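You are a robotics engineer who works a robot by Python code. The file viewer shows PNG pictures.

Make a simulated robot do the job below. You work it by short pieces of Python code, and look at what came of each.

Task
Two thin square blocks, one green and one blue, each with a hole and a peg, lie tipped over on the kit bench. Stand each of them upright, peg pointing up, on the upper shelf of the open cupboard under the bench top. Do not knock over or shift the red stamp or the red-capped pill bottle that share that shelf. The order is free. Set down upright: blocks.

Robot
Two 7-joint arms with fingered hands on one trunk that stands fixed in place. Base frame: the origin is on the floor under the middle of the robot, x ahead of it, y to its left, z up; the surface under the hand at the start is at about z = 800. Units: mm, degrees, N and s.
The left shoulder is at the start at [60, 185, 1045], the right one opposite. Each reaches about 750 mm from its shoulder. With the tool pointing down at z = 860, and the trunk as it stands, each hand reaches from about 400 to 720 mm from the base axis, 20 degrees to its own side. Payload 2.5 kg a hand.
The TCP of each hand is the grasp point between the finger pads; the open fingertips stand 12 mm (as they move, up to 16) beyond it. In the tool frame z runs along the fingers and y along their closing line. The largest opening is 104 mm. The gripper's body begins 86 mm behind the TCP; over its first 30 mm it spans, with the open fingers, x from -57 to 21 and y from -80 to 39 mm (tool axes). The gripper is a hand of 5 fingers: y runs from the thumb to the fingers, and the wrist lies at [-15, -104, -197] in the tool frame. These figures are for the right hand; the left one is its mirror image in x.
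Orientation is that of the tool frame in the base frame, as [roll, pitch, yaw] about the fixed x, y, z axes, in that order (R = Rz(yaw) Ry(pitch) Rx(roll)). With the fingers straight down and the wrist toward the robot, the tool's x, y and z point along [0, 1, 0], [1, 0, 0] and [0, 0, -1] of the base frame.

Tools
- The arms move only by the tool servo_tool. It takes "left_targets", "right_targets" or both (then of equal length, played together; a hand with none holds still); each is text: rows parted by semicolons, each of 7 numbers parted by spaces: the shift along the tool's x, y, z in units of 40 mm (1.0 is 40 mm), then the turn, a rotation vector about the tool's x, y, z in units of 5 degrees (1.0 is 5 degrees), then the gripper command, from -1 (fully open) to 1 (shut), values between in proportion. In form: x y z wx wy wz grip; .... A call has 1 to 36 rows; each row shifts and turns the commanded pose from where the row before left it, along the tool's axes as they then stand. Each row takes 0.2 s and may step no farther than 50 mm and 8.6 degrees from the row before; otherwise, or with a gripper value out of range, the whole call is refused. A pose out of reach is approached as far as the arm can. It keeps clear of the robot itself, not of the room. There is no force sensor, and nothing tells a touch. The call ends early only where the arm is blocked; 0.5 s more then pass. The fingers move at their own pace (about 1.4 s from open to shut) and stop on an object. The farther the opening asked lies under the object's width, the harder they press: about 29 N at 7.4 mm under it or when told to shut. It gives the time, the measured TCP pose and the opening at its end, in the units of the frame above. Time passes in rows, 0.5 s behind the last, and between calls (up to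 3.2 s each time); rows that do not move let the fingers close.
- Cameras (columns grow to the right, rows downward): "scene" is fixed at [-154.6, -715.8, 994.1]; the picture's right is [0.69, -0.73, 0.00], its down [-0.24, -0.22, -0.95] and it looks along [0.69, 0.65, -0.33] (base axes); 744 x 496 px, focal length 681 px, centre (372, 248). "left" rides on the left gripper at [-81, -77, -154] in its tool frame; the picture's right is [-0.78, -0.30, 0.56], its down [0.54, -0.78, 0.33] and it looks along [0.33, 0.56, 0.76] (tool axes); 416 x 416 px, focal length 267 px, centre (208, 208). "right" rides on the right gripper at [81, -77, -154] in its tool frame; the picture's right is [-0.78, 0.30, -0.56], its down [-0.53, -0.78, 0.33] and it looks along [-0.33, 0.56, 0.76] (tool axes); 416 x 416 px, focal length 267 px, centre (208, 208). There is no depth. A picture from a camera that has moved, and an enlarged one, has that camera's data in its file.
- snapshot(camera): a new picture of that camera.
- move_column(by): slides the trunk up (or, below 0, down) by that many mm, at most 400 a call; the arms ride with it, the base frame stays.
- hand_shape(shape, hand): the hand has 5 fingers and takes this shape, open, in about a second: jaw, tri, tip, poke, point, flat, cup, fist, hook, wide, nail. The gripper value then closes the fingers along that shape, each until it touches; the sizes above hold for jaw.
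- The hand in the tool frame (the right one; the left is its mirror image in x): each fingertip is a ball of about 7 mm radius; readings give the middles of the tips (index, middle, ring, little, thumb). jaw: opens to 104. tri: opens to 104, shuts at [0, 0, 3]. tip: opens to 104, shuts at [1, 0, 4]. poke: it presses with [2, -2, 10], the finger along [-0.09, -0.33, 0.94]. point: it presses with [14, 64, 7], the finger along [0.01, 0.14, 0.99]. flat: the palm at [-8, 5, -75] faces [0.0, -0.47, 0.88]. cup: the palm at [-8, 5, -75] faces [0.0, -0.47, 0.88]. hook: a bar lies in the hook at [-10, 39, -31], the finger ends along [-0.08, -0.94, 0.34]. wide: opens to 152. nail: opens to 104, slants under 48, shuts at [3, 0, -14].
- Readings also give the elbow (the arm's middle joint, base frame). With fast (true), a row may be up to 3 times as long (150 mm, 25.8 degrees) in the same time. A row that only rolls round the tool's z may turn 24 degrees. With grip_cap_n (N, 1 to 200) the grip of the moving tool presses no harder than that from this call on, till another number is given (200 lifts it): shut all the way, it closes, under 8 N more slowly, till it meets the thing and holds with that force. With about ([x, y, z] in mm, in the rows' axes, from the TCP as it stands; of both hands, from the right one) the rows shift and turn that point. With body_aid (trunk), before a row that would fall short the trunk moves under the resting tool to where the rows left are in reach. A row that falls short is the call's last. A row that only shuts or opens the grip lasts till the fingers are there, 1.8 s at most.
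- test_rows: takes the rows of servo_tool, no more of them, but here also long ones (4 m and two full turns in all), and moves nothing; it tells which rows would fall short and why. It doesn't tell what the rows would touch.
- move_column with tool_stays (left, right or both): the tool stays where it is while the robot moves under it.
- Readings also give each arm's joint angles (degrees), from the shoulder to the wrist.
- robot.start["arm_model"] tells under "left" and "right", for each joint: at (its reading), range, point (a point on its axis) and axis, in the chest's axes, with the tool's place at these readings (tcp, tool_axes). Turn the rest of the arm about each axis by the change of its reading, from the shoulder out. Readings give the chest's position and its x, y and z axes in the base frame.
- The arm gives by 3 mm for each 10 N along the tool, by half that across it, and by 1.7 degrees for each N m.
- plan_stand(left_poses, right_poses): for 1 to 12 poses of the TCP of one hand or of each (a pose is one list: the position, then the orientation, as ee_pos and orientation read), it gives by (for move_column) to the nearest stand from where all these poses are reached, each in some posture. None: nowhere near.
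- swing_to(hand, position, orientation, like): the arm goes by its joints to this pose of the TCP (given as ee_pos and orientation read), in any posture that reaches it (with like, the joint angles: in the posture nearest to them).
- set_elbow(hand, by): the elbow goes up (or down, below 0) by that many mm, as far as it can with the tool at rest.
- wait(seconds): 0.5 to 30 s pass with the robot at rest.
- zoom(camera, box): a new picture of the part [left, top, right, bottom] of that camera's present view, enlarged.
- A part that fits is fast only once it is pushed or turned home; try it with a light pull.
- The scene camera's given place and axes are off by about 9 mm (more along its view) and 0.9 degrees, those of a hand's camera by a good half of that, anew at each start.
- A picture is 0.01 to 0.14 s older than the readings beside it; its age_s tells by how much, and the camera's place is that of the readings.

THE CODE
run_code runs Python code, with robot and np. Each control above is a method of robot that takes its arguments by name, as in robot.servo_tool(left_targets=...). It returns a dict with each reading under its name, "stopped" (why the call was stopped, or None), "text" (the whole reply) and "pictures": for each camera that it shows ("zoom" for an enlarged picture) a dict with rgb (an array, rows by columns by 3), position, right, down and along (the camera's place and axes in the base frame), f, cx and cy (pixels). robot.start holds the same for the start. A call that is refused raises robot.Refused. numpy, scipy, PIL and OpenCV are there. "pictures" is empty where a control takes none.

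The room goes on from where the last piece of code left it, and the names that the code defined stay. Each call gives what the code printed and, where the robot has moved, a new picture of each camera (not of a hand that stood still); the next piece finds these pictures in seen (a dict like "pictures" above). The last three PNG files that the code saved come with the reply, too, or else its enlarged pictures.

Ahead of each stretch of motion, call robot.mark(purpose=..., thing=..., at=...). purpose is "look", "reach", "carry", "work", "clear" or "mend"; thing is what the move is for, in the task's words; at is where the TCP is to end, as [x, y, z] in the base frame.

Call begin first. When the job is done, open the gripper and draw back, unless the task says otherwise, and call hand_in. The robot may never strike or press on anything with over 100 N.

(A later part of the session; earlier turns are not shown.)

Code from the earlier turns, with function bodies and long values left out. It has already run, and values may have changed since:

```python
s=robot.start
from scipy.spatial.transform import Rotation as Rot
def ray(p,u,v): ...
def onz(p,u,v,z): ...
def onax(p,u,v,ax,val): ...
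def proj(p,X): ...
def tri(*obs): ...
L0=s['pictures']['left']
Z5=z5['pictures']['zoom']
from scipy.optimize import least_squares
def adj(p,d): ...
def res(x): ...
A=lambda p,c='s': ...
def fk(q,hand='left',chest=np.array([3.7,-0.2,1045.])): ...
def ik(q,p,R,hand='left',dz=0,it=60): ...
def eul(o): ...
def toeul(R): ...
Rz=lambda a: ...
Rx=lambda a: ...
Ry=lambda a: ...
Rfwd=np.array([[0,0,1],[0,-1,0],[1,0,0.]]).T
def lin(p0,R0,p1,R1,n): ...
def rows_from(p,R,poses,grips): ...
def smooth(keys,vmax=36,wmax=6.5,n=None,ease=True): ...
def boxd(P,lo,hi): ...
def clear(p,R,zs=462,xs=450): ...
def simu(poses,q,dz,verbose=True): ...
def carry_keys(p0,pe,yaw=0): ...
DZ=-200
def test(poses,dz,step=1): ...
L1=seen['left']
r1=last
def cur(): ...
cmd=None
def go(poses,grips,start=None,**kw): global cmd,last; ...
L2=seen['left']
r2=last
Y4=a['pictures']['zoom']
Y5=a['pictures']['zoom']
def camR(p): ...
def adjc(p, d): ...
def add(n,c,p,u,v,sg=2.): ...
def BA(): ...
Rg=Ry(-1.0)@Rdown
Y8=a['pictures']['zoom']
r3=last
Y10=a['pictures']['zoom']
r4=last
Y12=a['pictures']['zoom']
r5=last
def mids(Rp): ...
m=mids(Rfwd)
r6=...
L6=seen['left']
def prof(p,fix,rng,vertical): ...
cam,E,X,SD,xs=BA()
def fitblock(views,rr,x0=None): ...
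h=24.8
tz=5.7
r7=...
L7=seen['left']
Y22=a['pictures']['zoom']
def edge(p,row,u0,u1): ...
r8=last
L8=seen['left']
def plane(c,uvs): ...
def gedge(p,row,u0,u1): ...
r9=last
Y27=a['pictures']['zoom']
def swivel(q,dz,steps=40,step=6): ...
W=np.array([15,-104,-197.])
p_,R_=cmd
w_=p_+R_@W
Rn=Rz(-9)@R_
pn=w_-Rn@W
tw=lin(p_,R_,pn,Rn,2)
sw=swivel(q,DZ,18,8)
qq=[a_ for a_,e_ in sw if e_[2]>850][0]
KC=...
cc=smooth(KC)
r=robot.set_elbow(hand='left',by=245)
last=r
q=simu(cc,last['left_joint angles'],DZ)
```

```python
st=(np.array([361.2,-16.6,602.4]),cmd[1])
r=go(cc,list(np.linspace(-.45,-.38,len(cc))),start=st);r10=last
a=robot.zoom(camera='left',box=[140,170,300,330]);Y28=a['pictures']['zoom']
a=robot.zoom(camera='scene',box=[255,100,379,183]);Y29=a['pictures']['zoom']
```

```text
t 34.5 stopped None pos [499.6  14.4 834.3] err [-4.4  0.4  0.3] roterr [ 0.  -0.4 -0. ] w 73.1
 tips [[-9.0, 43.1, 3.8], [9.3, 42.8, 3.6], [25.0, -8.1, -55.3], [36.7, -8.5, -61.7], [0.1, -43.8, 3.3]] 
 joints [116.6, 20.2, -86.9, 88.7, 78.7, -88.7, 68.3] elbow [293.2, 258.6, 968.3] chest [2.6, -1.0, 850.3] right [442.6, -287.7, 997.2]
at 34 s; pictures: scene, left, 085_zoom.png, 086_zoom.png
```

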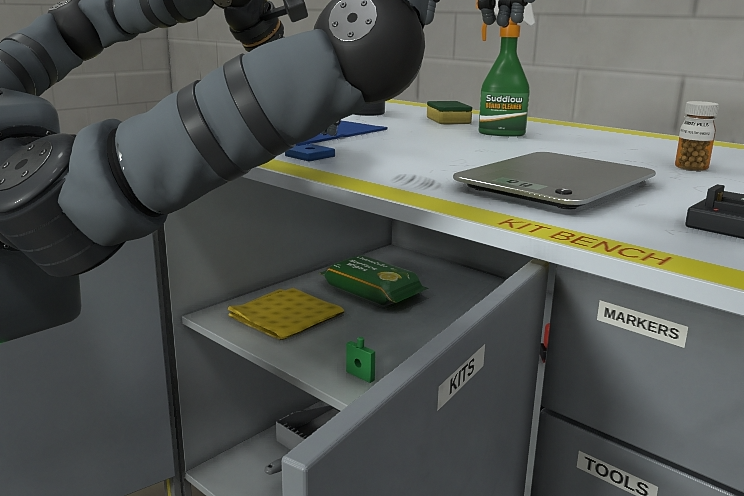

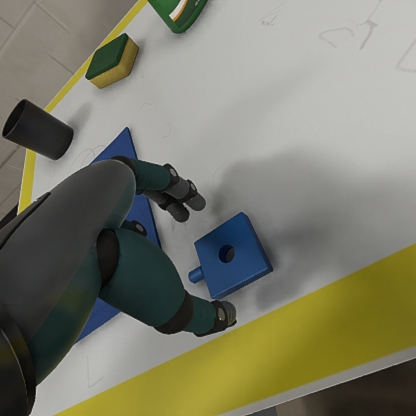

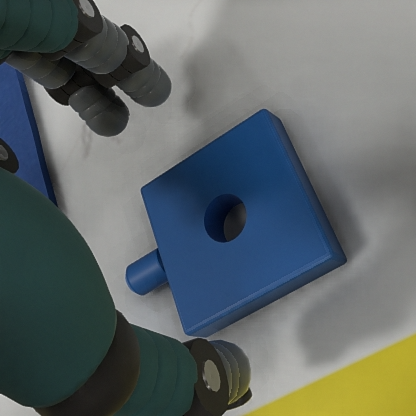

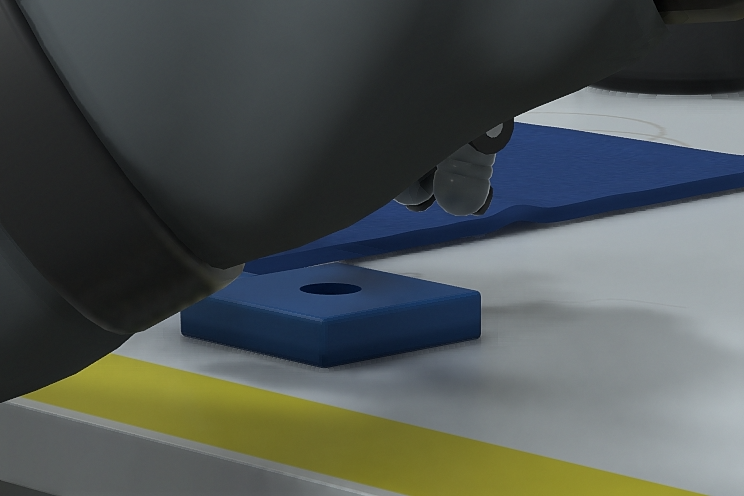

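```python
L10=seen['left']
prs=[(L0,s),(L1,r1),(L2,r2),(Y8,r3),(Y10,r4),(Y12,r5),(L6,r6),(L7,r7),(L8,r8),(Y27,r9),(L10,r10)]
cp=np.array([eul(r_['left_orientation']).T@(L['position']-r_['left_ee_pos']) for L,r_ in prs]);print(cp.mean(0),cp.std(0),cp[-1])
CR=Rot.from_matrix([eul(r_['left_orientation']).T@camR(L) for L,r_ in prs]).mean().as_matrix()
def toolcam(p):
    q=dict(p);q['position']=cp.mean(0);q['right'],q['down'],q['along']=CR.T;return adjc(q,xs[6:12])
def fit_tool(p,V,free=True,rv=(0,0,0)):
    c=toolcam(p)
    def res(x):
        Rb=Rot.from_rotvec(np.radians(x[3:] if free else rv)).as_matrix()
        return np.r_[np.ravel([proj(c,x[:3]+Rb@np.array(a_))-np.array(b_) for a_,b_ in V]),x[3:]*1e-3]
    so=least_squares(res,[-7,-3,6,0,0,0]);print(so.x,'rms',np.sqrt(np.mean(so.fun**2)).round(2));return so.x
for free in(True,False):
    print('green pre z=840.4',end=' ');fit_tool(Y4,[((0,0,-tz),(238,244.5)),((h,h,-tz),(151,214)),((-h,h,-tz),(275,134)),((-h,-h,-tz),(346,284)),((-h,-h,tz),(360,290))],free)
    print('green held',end=' ');fit_tool(Y10,[((0,0,-tz),(186.5,216)),((h,h,-tz),(98,183)),((-h,h,-tz),(231,97)),((-h,-h,-tz),(301,258)),((-h,-h,tz),(318,264))],free,(-1,0,0))
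    print('blue pre',end=' ');fit_tool(Y28,[((0,0,-tz),(226,218)),((h,h,-tz),(140,189)),((-h,h,-tz),(263,109)),((-h,-h,-tz),(333,255)),((-h,-h,tz),(347,262)),((h,-h,-tz),(186,334))],free,(-1.4,0,0))
c=cam('s',Y29);print('index tip',onax(c,462,186,1,5.4),'green case',onax(cam('s',Y5),532,205,1,-126.5))
```

```text
[ -81.6  -78.3 -154.4] [0.9 1.3 0.7] [ -83.2  -78.  -154.6]
green pre z=840.4 [-8.6 -8.5 30.4  1.3  0.3 -0.3] rms 0.37
green held [-8.4 -4.1  5.4 -0.1  1.1  0.5] rms 0.43
blue pre [-9.7 -0.9 26.7  0.3  0.7 -0.1] rms 0.32
green pre z=840.4 [-8.3 -8.  31.4  0.   0.   0. ] rms 0.5
green held [-8.4 -4.1  5.7  0.   0.   0. ] rms 1.04
blue pre [-9.5 -0.5 27.2  0.   0.   0. ] rms 0.8
index tip [543.6   5.4 832.2] green case [ 550.  -126.5  837.1]
at 34 s; pictures: none, as the robot has not moved
```

```python
st=(np.array([499.8,14.4,834.5]),cur()[1])
pb=np.array([502.8,13.3,812.3])
robot.mark(purpose='reach',thing='blue block',at=list(pb))
poses=[(np.array([501.5,13.8,829.]),Rg),(pb+[0,0,9],Rg),(pb+[0,0,3],Rg),(pb,Rg),(pb,Rg),(pb,Rg),(pb,Rg)]
r=go(poses,[-.38,-.33,-.28,-.25,-.25,1,1],start=st,grip_cap_n=15);r11=last
a=robot.zoom(camera='left',box=[140,170,300,330]);Y30=a['pictures']['zoom']
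a=robot.zoom(camera='scene',box=[255,100,379,183]);Y31=a['pictures']['zoom']
```

```text
t 37.2 stopped None pos [505.   11.9 813.8] err [ 2.2 -1.4  1.5] roterr [-0.1  0.1  0.1] w 45.8
 tips [[-8.9, 28.5, 4.2], [8.9, 28.7, 3.5], [24.7, -6.7, -60.7], [36.6, -6.7, -67.3], [0.5, -31.7, 3.0]] 
 joints [114.1, 20.4, -87.9, 89.8, 76.8, -87.0, 69.6] elbow [299.4, 258.7, 960.8] chest [2.7, -1.0, 850.3] right [442.8, -287.6, 997.1]
at 37 s; pictures: scene, left, 089_zoom.png, 090_zoom.png
```

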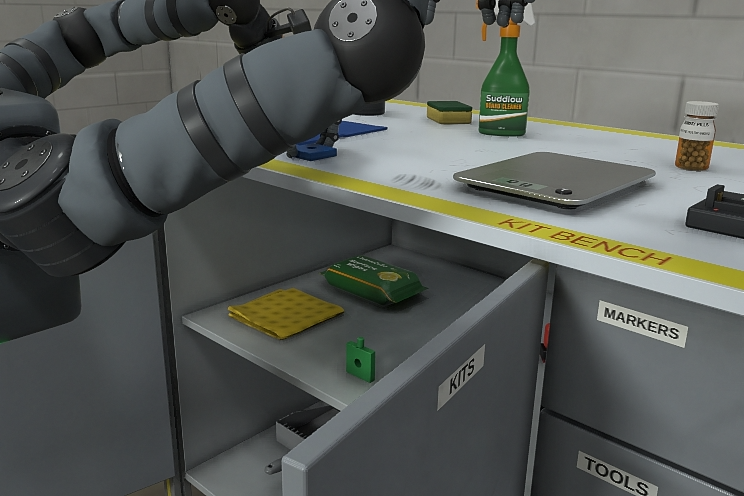

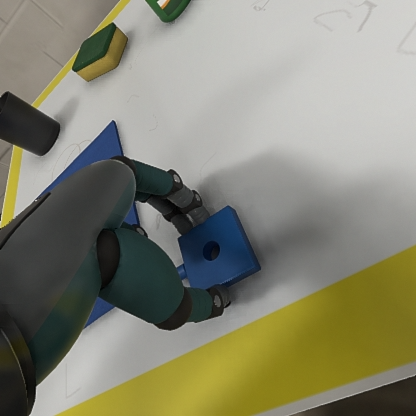

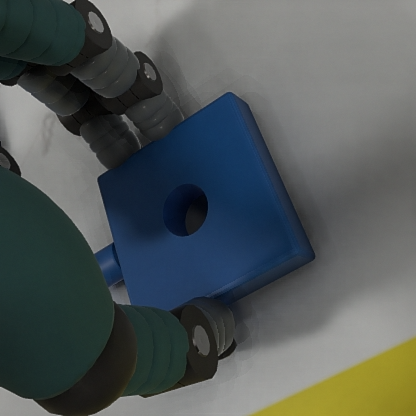

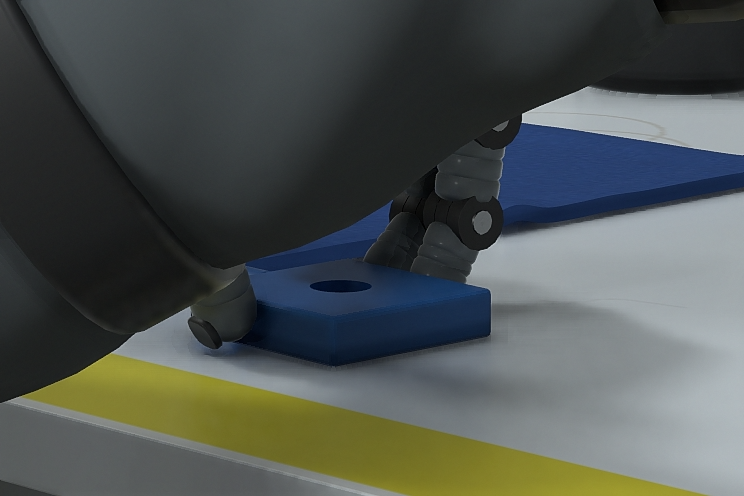

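```python
VB=[((0,0,-tz),(185.5,210)),((h,h,-tz),(97,176)),((-h,h,-tz),(229,92)),((-h,-h,-tz),(298,251)),((-h,-h,tz),(316,257))]
fit_tool(Y30,VB);fit_tool(Y30,VB,False,(-1,0,0))
robot.mark(purpose='carry',thing='blue block',at=[528,45,490])
st=(np.array([504.3,12.3,813.2]),Rg);pb2=st[0]
r=go([(pb2+[0,0,5],Rg),(pb2+[-3,0,18],Rg),(pb2+[-12,0,33],Rg),(pb2+[-20,0,39],Rg)],1,start=st);r12=last
a=robot.zoom(camera='left',box=[140,170,300,330]);Y32=a['pictures']['zoom']
```

```text
[-8.3 -1.6  6.4 -1.1  1.   0.8] rms 0.35
[-8.6 -2.2  5.8  0.   0.   0. ] rms 1.19
t 38.4 stopped None pos [485.4  12.2 853.2] err [ 1.1 -0.1  1. ] roterr [-0.1  0.1  0.1] w 45.2
 tips [[-8.9, 28.5, 4.2], [8.9, 28.7, 3.5], [25.1, -5.5, -66.3], [37.0, -6.0, -70.9], [0.5, -31.7, 3.0]] 
 joints [118.2, 20.2, -84.3, 89.2, 80.6, -91.9, 68.6] elbow [289.5, 259.2, 974.6] chest [2.5, -1.0, 850.3] right [442.8, -287.7, 997.1]
at 38 s; pictures: scene, left, 093_zoom.png
```

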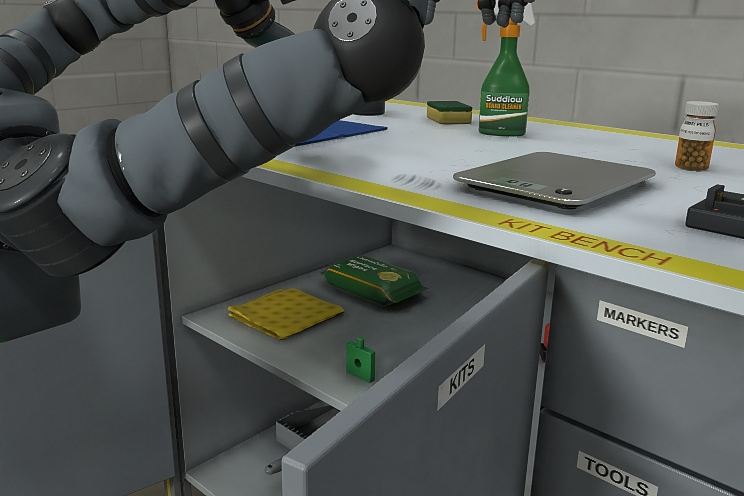

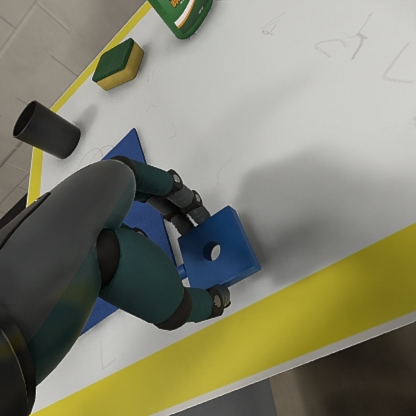

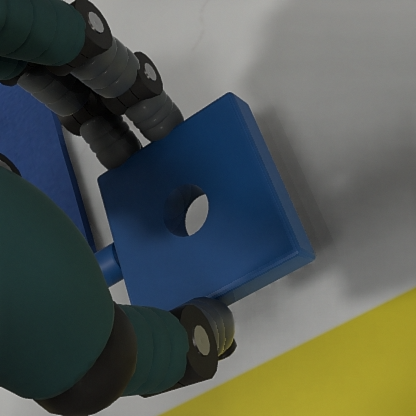

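```python
DZ=-195
Rf2=Rz(20)@Rfwd;m2=mids(Rf2)
pe2=np.array([528,45,490.])
ax2=Rf2[:,2]
pp2=np.r_[(pe2-ax2*66)[:2],535]
K3=[cmd,([420,16,858],Rg),([352,22,852],Rg),([319,26,800],Rg),([319,28,715],m(.02)),([347,30,630],m2(.17)),([390,30,578],m2(.4)),([432,26,552],m2(.7)),([455,23,540],m2(.92)),(pp2,Rf2)]
c3=smooth(K3);print(len(c3),pp2)
q=simu(c3,last['left_joint angles'],DZ)
fin=smooth([c3[-1],(pe2-ax2*25+[0,0,30],Rf2),(pe2+[0,0,10],Rf2),(pe2,Rf2)]);print();q=simu(fin,q,DZ)
print(robot.test_rows(left_targets=rows_from(*cmd,c3+fin,1))['text'])
```

```text
27 [466.   22.4 535. ]
[473.8  12.8 853.9] e0 [119.  20. -84.  91.  81. -93.  70.] el [287. 260. 976.] wr [ 366.   28. 1049.] [ 37. 374. 192.]
[449.3  14.1 856.8] e0 [120.  22. -83.  96.  83. -95.  74.] el [282. 267. 981.] wr [ 341.   29. 1052.] [ 40. 378. 168.]
[414.   16.4 857.9] e0 [122.  24. -81. 104.  86. -98.  80.] el [275. 276. 987.] wr [ 306.   31. 1053.] [ 42. 380. 133.]
[378.8  19.4 856. ] e0 [ 123.   25.  -79.  112.   90. -100.   86.] el [268. 283. 992.] wr [ 271.   34. 1051.] [ 40. 380.  99.]
[344.8  22.8 848.4] e0 [ 125.   26.  -77.  119.   93. -102.   93.] el [263. 288. 997.] wr [ 237.   38. 1044.] [ 37. 376.  65.]
[324.1  25.  820.3] e0 [ 124.   27.  -77.  127.   93. -101.  100.] el [266. 290. 992.] wr [ 216.   40. 1016.] [ 18. 351.  45.]
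[319.   26.5 785.7] e0 [121.  27. -81. 133.  89. -99. 106.] el [274. 289. 980.] wr [211.  41. 981.] [ 21. 318.  40.]
[319.   27.3 750.3] e0 [117.  26. -85. 137.  83. -97. 110.] el [283. 285. 966.] wr [209.  41. 945.] [ 21. 284.  39.]
[319.  28. 715.] e0 [113.  24. -91. 141.  75. -97. 114.] el [294. 278. 950.] wr [207.  41. 908.] [ 22. 251.  36.]
[325.2  28.9 680.3] e0 [110.  21. -99. 142.  65. -97. 116.] el [305. 263. 934.] wr [206.  36. 870.] [ 29. 217.  35.]
[336.9  29.7 650.2] e0 [ 107.   16. -107.  140.   56.  -98.  115.] el [315. 243. 921.] wr [208.  28. 833.] [ 16. 186.  36.]
[348.4  30.  627.6] e0 [ 105.   12. -114.  138.   49.  -98.  114.] el [321. 224. 910.] wr [210.  20. 803.] [ 11. 162.  36.]
[359.7  30.  610.1] e0 [ 103.    8. -119.  135.   43.  -99.  113.] el [325. 206. 902.] wr [211.  14. 777.] [ 17. 143.  37.]
[371.2  30.  595.9] e0 [ 102.    4. -125.  132.   38.  -99.  111.] el [327. 189. 895.] wr [213.  10. 753.] [ 29. 125.  39.]
[382.1  30.  584.8] e0 [ 101.    1. -129.  129.   35. -100.  109.] el [328. 173. 889.] wr [214.   7. 731.] [ 40. 109.  40.]
[392.   30.  576.4] e0 [ 100.   -3. -133.  126.   32. -100.  107.] el [327. 158. 883.] wr [215.   5. 711.] [50. 96. 41.]
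[401.1  29.6 569.9] e0 [  99.   -6. -137.  123.   29. -101.  105.] el [326. 143. 877.] wr [216.   5. 693.] [60. 86. 41.]
[409.7  28.8 564.4] e0 [  98.   -9. -141.  120.   27. -102.  104.] el [324. 129. 871.] wr [217.   5. 675.] [71. 77. 42.]
[417.9  27.8 559.7] e0 [  97.  -13. -145.  118.   24. -102.  102.] el [321. 115. 864.] wr [218.   6. 657.] [82. 69. 43.]
[425.6  26.8 555.5] e0 [  93.  -12. -147.  115.   19. -104.   95.] el [322. 119. 847.] wr [219.   9. 640.] [95. 63. 45.]
[432.7  25.9 551.6] e0 [  88.   -9. -147.  112.   10. -106.   86.] el [324. 133. 825.] wr [221.  13. 624.] [108.  55.  47.]
[439.   25.1 548.1] e0 [  84.   -6. -147.  109.    2. -107.   77.] el [324. 146. 806.] wr [224.  19. 608.] [122.  48.  50.]
[444.8  24.2 545.1] e0 [  80.   -3. -147.  107.   -6. -107.   69.] el [322. 159. 789.] wr [226.  26. 593.] [137.  44.  53.]
[450.7  23.4 542.1] e0 [  77.   -1. -147.  104.  -14. -105.   62.] el [320. 172. 774.] wr [230.  34. 578.] [153.  42.  58.]
[457.7  22.8 538.7] e0 [  75.    2. -147.  101.  -21. -103.   56.] el [316. 184. 762.] wr [236.  43. 564.] [170.  41.  66.]
[463.4  22.5 536.1] e0 [  73.    4. -146.   99.  -26. -100.   52.] el [313. 192. 755.] wr [242.  50. 554.] [179.  40.  73.]
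[466.   22.4 535. ] e0 [  72.    4. -146.   97.  -28.  -99.   50.] el [312. 195. 752.] wr [245.  53. 550.] [183.  40.  76.]

[474.   25.3 533.1] e0 [  72.    5. -146.   96.  -28.  -97.   51.] el [312. 197. 753.] wr [253.  56. 548.] [185.  38.  84.]
[492.   31.9 526.4] e0 [  72.    6. -146.   92.  -29.  -94.   53.] el [312. 202. 752.] wr [271.  63. 541.] [192.  31. 103.]
[516.3  40.8 513.4] e0 [  71.    7. -146.   85.  -30.  -88.   56.] el [309. 205. 746.] wr [295.  71. 528.] [203.  18. 129.]
[528.   45.  498.7] e0 [  68.    6. -146.   79.  -31.  -85.   59.] el [304. 204. 735.] wr [307.  76. 514.] [215.   4. 141.]
[528.  45. 490.] e0 [  67.    6. -146.   76.  -32.  -84.   60.] el [301. 202. 728.] wr [307.  76. 505.] [224.   0. 141.]
every row is in reach
left fingertips at the last pose, as now bent (base frame): [[541.0, 19.0, 480.0], [541.0, 19.0, 497.0], [464.0, 27.0, 514.0], [458.0, 26.0, 526.0], [519.0, 76.0, 489.0]]
at 38 s; pictures: scene
```

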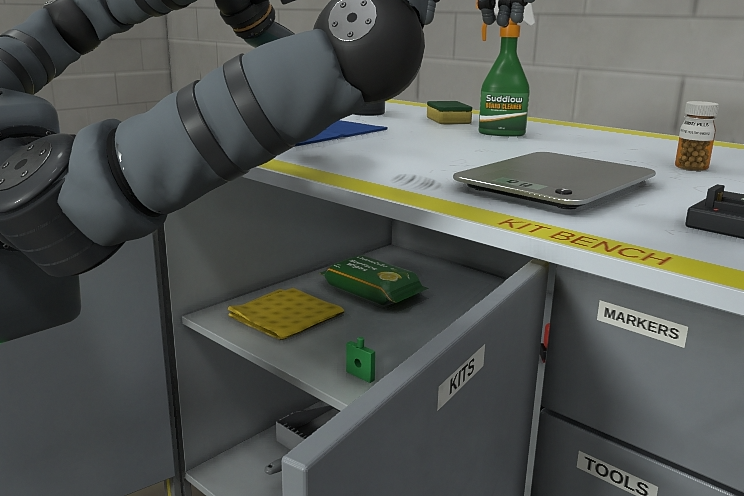

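```python
K3=[cmd,([420,14,858],Rg),([352,16,852],Rg),([319,18,800],Rg),([319,18,715],m(.02)),([345,22,630],m2(.16)),([388,26,578],m2(.39)),([432,25,552],m2(.7)),([455,23,540],m2(.92)),(pp2,Rf2)]
c3=smooth(K3)
print([round(clear(*k)[0]) for k in c3])
t=robot.test_rows(left_targets=rows_from(*cmd,c3+fin,1));print(t['text'])
if 'every row is in reach' in t['text']:
    r=go(c3,1,start=(cmd[0]+[.7,0,.7],cmd[1]));r13=last
    a=robot.zoom(camera='left',box=[170,160,350,340]);Y33=a['pictures']['zoom']
    a=robot.zoom(camera='scene',box=[260,285,384,368]);Y34=a['pictures']['zoom']
```

```text
[37, 40, 42, 40, 36, 18, 21, 21, 22, 28, 16, 12, 20, 31, 41, 51, 61, 71, 82, 95, 108, 122, 137, 153, 169, 179, 183]
every row is in reach
left fingertips at the last pose, as now bent (base frame): [[541.0, 19.0, 481.0], [541.0, 19.0, 498.0], [463.0, 27.0, 515.0], [458.0, 26.0, 527.0], [519.0, 76.0, 489.0]]
t 44.3 stopped None pos [465.   22.  533.2] err [-1.  -0.4 -1.8] roterr [0.  0.1 0.4] w 44.1
 tips [[-8.9, 28.5, 4.2], [9.5, 29.5, 4.1], [25.5, -3.5, -66.1], [37.0, -6.0, -70.9], [0.5, -31.7, 3.0]] 
 joints [73.1, 4.3, -146.7, 99.3, -27.3, -100.5, 50.0] elbow [314.0, 194.3, 749.7] chest [2.7, -2.2, 845.4] right [442.8, -287.6, 997.2]
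at 44 s; pictures: scene, left, 099_zoom.png, 100_zoom.png
```

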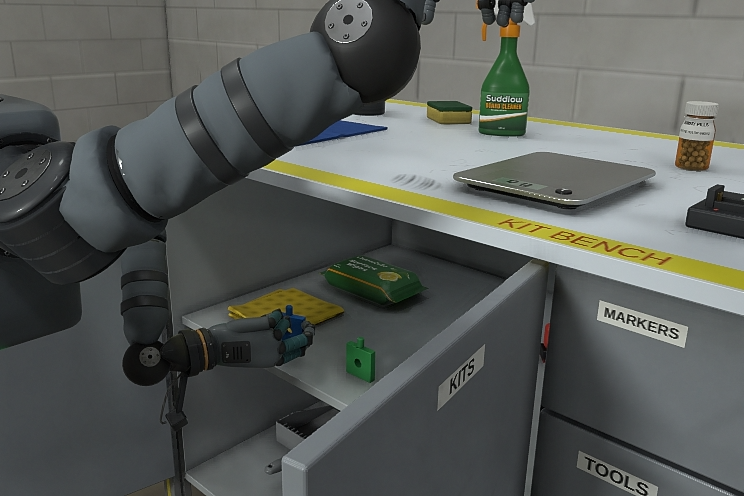

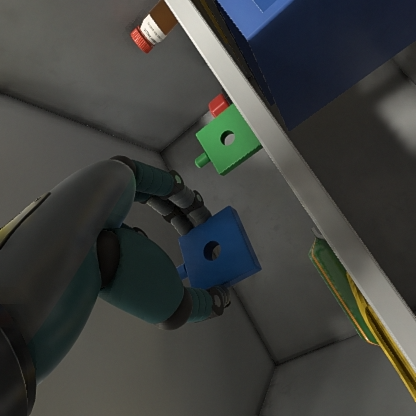

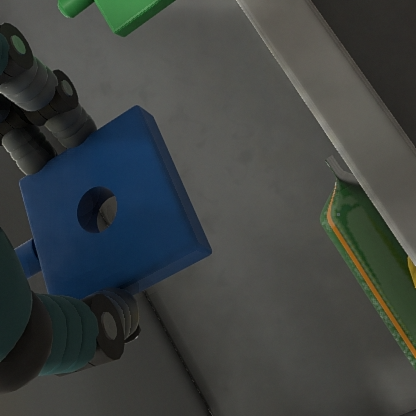

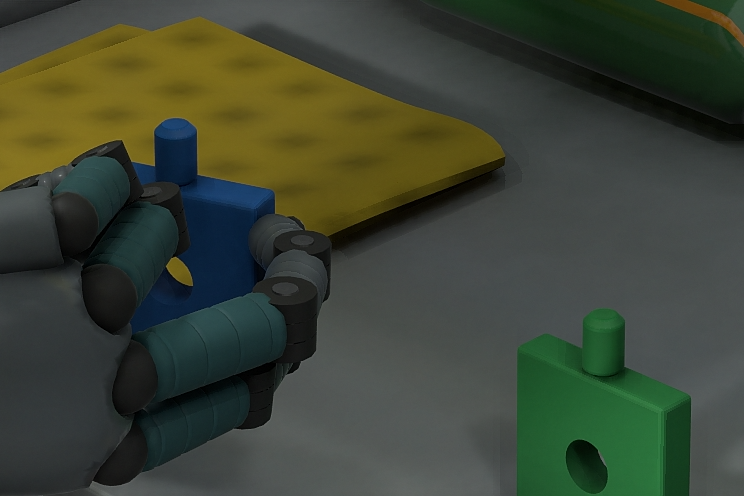

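```python
L13=seen['left']
a=robot.zoom(camera='left',box=[185,95,275,185]);Y35=a['pictures']['zoom']
cb_=adjc(Y33,xs[6:12]);cg_=adjc(Y35,xs[6:12]);cs=cam('s',Y34)
V=[((0,0,-tz),(97.5,210)),((h,h,-tz),(19,180)),((-h,h,-tz),(136,105)),((-h,-h,-tz),(196,247)),((-h,-h,tz),(212,252)),((-h,h,tz),(153,118))]
b=fitblock([(cb_,a_,np.array(b_)) for a_,b_ in V],r13)
p_,R_=cur();Rb=R_@Rot.from_rotvec(np.radians(b[3:])).as_matrix()
print('centre',p_+R_@b[:3],'up',Rb[:,0].round(3).tolist())
c=adjc(L13,xs[6:12])
for row in (20,60,180,210): 
    u=166+row*(416-166)/370;uv=edge(L13,row,int(u-7),int(u+7));print(np.round(uv,1),onax(c,*uv,0,460.5))
print('blue top right corner',tri((cb_,19,180),(cs,259,202)))
```

```text
block in tool [-7.  -2.2  6.3 -0.1  1.   1. ] rms 0.46
centre [470.1  26.2 526.2] up [-0.008, -0.023, 1.0]
[177.9  20.5] [ 460.5 -139.3  457. ]
[205.   60.5] [460.5 -95.5 456.9]
[286.3 180.5] [460.5  11.8 456.6]
[306.1 210.5] [460.5  34.  456.8]
blue top right corner (array([477.4,  -0.3, 553.4]), [0.7, 0.7])
at 44 s; pictures: 102_zoom.png
```

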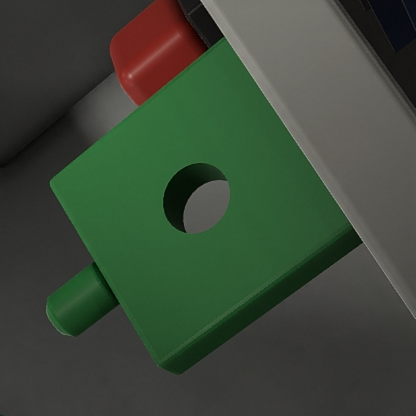

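```python
print('green top right corner',tri((cg_,50,184),(cs,666,411)),'hole',tri((cg_,196.5,198),(cs,587,466)))
print('pegs',tri((cg_,57,320),(cs,604,314)),)
b=fitblock([(adjc(Y22,xs[6:12]),a_,np.array(b_)) for a_,b_ in [((0,0,-tz),(98,214)),((h,h,-tz),(18,186)),((-h,h,-tz),(136,107)),((-h,-h,-tz),(201,249)),((-h,-h,tz),(216,253)),((-h,h,tz),(153,120))]],r7)
fit_tool(Y22,[((0,0,-tz),(98,214)),((h,h,-tz),(18,186)),((-h,h,-tz),(136,107)),((-h,-h,-tz),(201,249)),((-h,-h,tz),(216,253)),((-h,h,tz),(153,120))])
fit_tool(Y33,V)
```

```text
green top right corner (array([530.6, -93.3, 508.9]), [0.2, 0.2]) hole (array([529. , -67.7, 483.5]), [0.7, 0.7])
pegs (array([534.6, -67.7, 525.2]), [0.7, 0.7])
block in tool [-9.4 -2.6  4.9  0.   1.4 -0.7] rms 0.74
[-9.2 -4.1  5.2  0.2  1.4 -0.6] rms 0.66
[-8.4 -1.8  7.   0.   1.   1. ] rms 0.41
at 44 s; pictures: none, as the robot has not moved
```

```python
st=(np.array([465.3,22.1,533.5]),cur()[1])
Rp2=Rf2@Rz(-.8)
pe2=np.array([528,45,533.5-45.7])
robot.mark(purpose='carry',thing='blue block',at=list(pe2))
fin=smooth([st,(pe2-ax2*26+[0,0,32],Rp2),(pe2-ax2*2+[0,0,12],Rp2)],vmax=25,ease=False)
fin=[(st[0]+(fin[0][0]-st[0])*.4,Rf2)]+fin+[(pe2+[0,0,5],Rp2),(pe2+[0,0,2],Rp2),(pe2,Rp2)]
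print([f[0] for f in fin])
r=go(fin,1,start=st);r14=last
a=robot.zoom(camera='scene',box=[270,300,394,383]);Y36=a['pictures']['zoom']
a=robot.zoom(camera='left',box=[170,160,350,340]);Y37=a['pictures']['zoom']
```

```text
[array([474.3,  25.4, 531. ]), array([487.9,  30.4, 527.3]), array([508.8,  38. , 516.5]), array([526.1,  44.3, 499.8]), array([528. ,  45. , 492.8]), array([528. ,  45. , 489.8]), array([528. ,  45. , 487.8])]
t 45.9 stopped None pos [527.5  45.2 487.8] err [-0.5  0.2  0. ] roterr [-0.1  0.  -0. ] w 43.9
 tips [[-8.9, 28.5, 4.2], [9.5, 29.5, 4.1], [25.5, -3.5, -66.1], [37.0, -6.0, -70.9], [0.4, -31.3, 3.1]] 
 joints [60.6, 13.7, -132.2, 77.6, -43.7, -79.1, 51.6] elbow [285.1, 234.2, 702.4] chest [2.5, -2.0, 845.9] right [442.5, -287.6, 997.2]
at 46 s; pictures: scene, left, 104_zoom.png, 105_zoom.png
```

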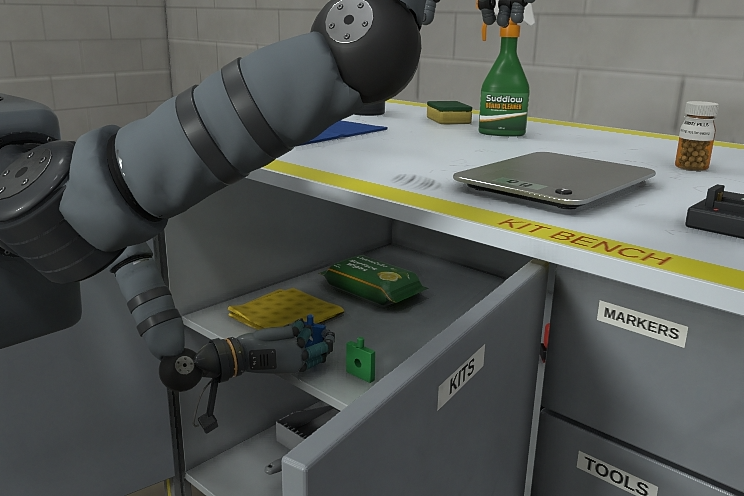

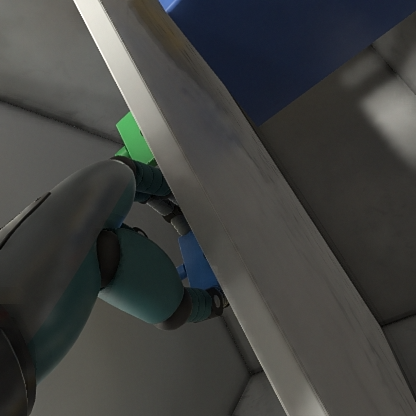

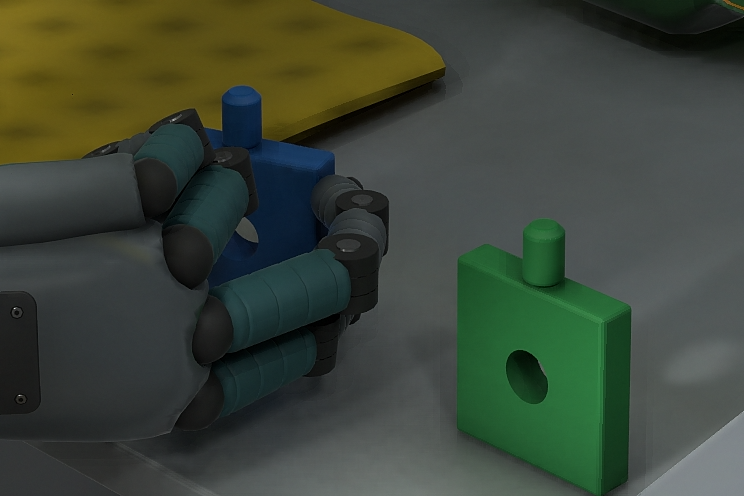

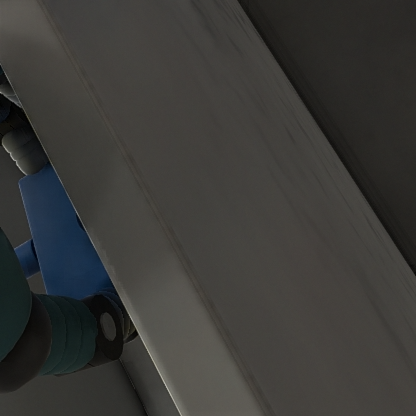

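```python
cs=cam('s',Y36);cb_=adjc(Y37,xs[6:12])
print('blue corner',tri((cb_,18,180),(cs,319,166)),'(green: 508.9)')
p_,R_=cur();pc=p_+R_@np.array([0,-2,6.5])
print('blue peg',onax(cs,242,91,0,pc[0]),onax(cs,242,91,1,pc[1]),'green peg',onax(cs,544,224,0,535.3),onax(cs,544,224,1,-68))
```

```text
blue corner (array([539.9,  21.3, 509.3]), [1.2, 1.2]) (green: 508.9)
blue peg [532.9  45.5 527. ] [536.3  49.3 524.7] green peg [535.3 -66.6 525.4] [533.8 -68.  526.4]
at 46 s; pictures: none, as the robot has not moved
```

```python
pend=np.array([412,8,560.])
out=[(pe2,Rp2),(pe2,Rp2),(pe2-ax2*6+[0,0,1],Rp2),(pe2-ax2*22+[0,0,6],Rp2)]
out+=smooth([out[-1],(pe2-ax2*45+[0,0,19],Rf2),([463,20,531],Rf2),([438,14,546],m2(.82)),(pend,m2(.6))],ease=False,vmax=30,wmax=6)
out=out[:-1]+lin(*out[-2],*out[-1],2)
q=simu(out,last['left_joint angles'],-200)
t=robot.test_rows(left_targets=rows_from(*cmd,out,-.45));print(t['text'])
if 'every row is in reach' in t['text']:
    robot.mark(purpose='clear',thing='blue block',at=list(pend))
    g=[-.1]+[-.45]*5+list(np.linspace(-.55,-1,len(out)-6))
    r=go(out,g,start=cmd);r15=last
    a=robot.zoom(camera='scene',box=[270,300,394,383]);Y38=a['pictures']['zoom']
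```

```text
[528.   45.  487.8] e0 [  60.   13. -132.   77.  -44.  -78.   52.] el [285. 233. 702.] wr [307.  76. 501.] [227.   0. 141.]
[528.   45.  487.8] e0 [  60.   13. -132.   77.  -44.  -78.   52.] el [285. 233. 702.] wr [307.  76. 501.] [227.   0. 141.]
[522.4  42.9 488.8] e0 [  60.   13. -132.   78.  -43.  -79.   51.] el [284. 233. 701.] wr [301.  74. 502.] [227.   0. 135.]
[507.3  37.5 493.8] e0 [  60.   14. -132.   82.  -43.  -82.   48.] el [284. 235. 701.] wr [286.  68. 507.] [223.   0. 120.]
[484.5  29.1 507.8] e0 [  61.   14. -132.   89.  -42.  -86.   43.] el [286. 238. 705.] wr [263.  60. 523.] [210.  13.  95.]
[466.4  21.2 527.8] e0 [  63.   15. -131.   97.  -41.  -90.   38.] el [289. 240. 711.] wr [245.  52. 543.] [190.  33.  76.]
[451.9  17.1 538.4] e0 [  62.   15. -129.  102.  -39.  -94.   37.] el [289. 239. 710.] wr [230.  41. 560.] [174.  42.  59.]
[446.5  15.9 541.4] e0 [  61.   15. -126.  104.  -37.  -96.   37.] el [287. 239. 708.] wr [225.  31. 572.] [162.  43.  53.]
[442.   14.9 543.8] e0 [  61.   15. -123.  106.  -34.  -97.   39.] el [286. 238. 705.] wr [222.  22. 585.] [148.  44.  49.]
[436.3  13.6 546.9] e0 [  60.   15. -120.  108.  -32.  -99.   40.] el [284. 237. 702.] wr [219.  13. 598.] [134.  48.  44.]
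[429.9  12.1 550.6] e0 [  59.   15. -116.  110.  -29. -101.   41.] el [282. 236. 699.] wr [215.   5. 612.] [120.  55.  41.]
[423.6  10.7 554. ] e0 [  58.   14. -113.  112.  -27. -103.   42.] el [281. 235. 696.] wr [213.  -2. 627.] [107.  61.  38.]
[417.7   9.3 557.1] e0 [  57.   14. -109.  114.  -24. -104.   43.] el [279. 233. 693.] wr [211.  -8. 641.] [95. 66. 37.]
[414.8   8.6 558.6] e0 [  56.   14. -108.  115.  -23. -105.   44.] el [278. 233. 691.] wr [211. -11. 648.] [90. 68. 37.]
[412.   8. 560.] e0 [  55.   14. -106.  116.  -22. -106.   44.] el [277. 232. 689.] wr [211. -13. 655.] [85. 71. 37.]
every row is in reach
left fingertips at the last pose, as now bent (base frame): [[432.0, -14.0, 558.0], [436.0, -4.0, 573.0], [370.0, -8.0, 616.0], [368.0, -2.0, 628.0], [391.0, 31.0, 551.0]]
t 50.5 stopped None pos [410.1   7.5 558.4] err [-1.9 -0.5 -1.6] roterr [-0.3 -0.  -0.2] w 98.0
 tips [[-9.4, 58.5, 3.4], [8.6, 58.7, 4.1], [25.9, -6.7, -55.8], [35.8, -6.8, -61.9], [-0.8, -60.1, 1.0]] 
 joints [48.9, 15.9, -100.5, 116.8, -27.7, -103.7, 38.4] elbow [255.4, 241.4, 668.4] chest [1.7, -1.8, 846.6] right [442.8, -287.7, 997.1]
at 51 s; pictures: scene, left, 109_zoom.png
```

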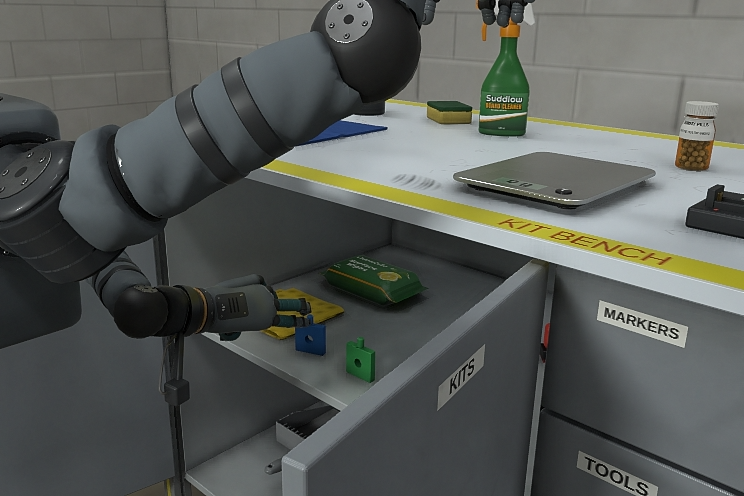

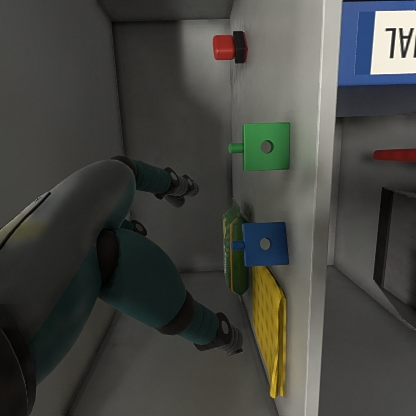

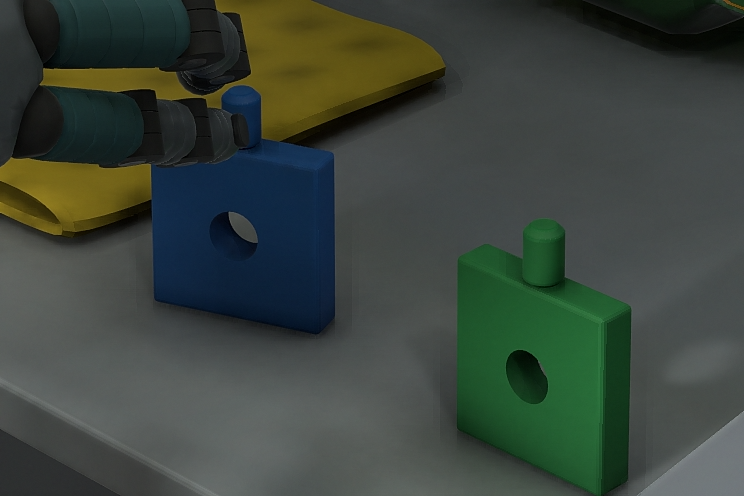

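```python
a=robot.zoom(camera='scene',box=[490,300,610,380]);b_=a['pictures']['zoom']
f=lambda im:np.argwhere((im[...,0].astype(int)-im[...,1]>60)).mean(0)
print('stamp centroid, start vs now',f(Z5['rgb']),f(b_['rgb']))
a=robot.zoom(camera='left',box=[130,20,400,290])
```

```text
stamp centroid, start vs now [215.9 349.5] [216.  349.4]
at 53 s; pictures: 111_zoom.png, 112_zoom.png
```

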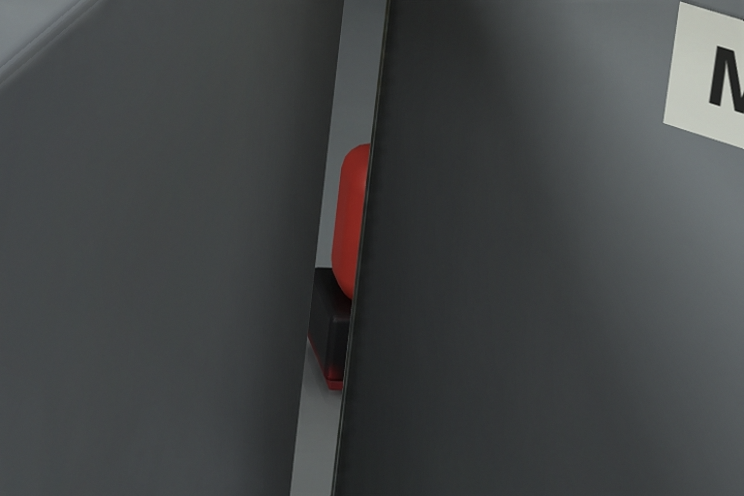

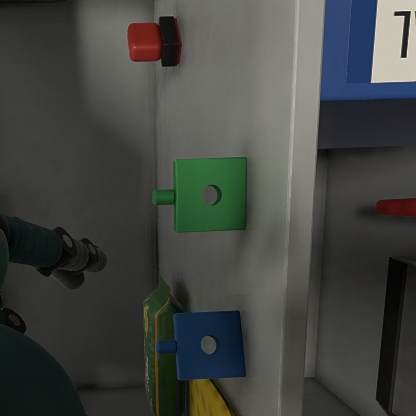

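Request:
hand_in()

```text
Handed in.
```

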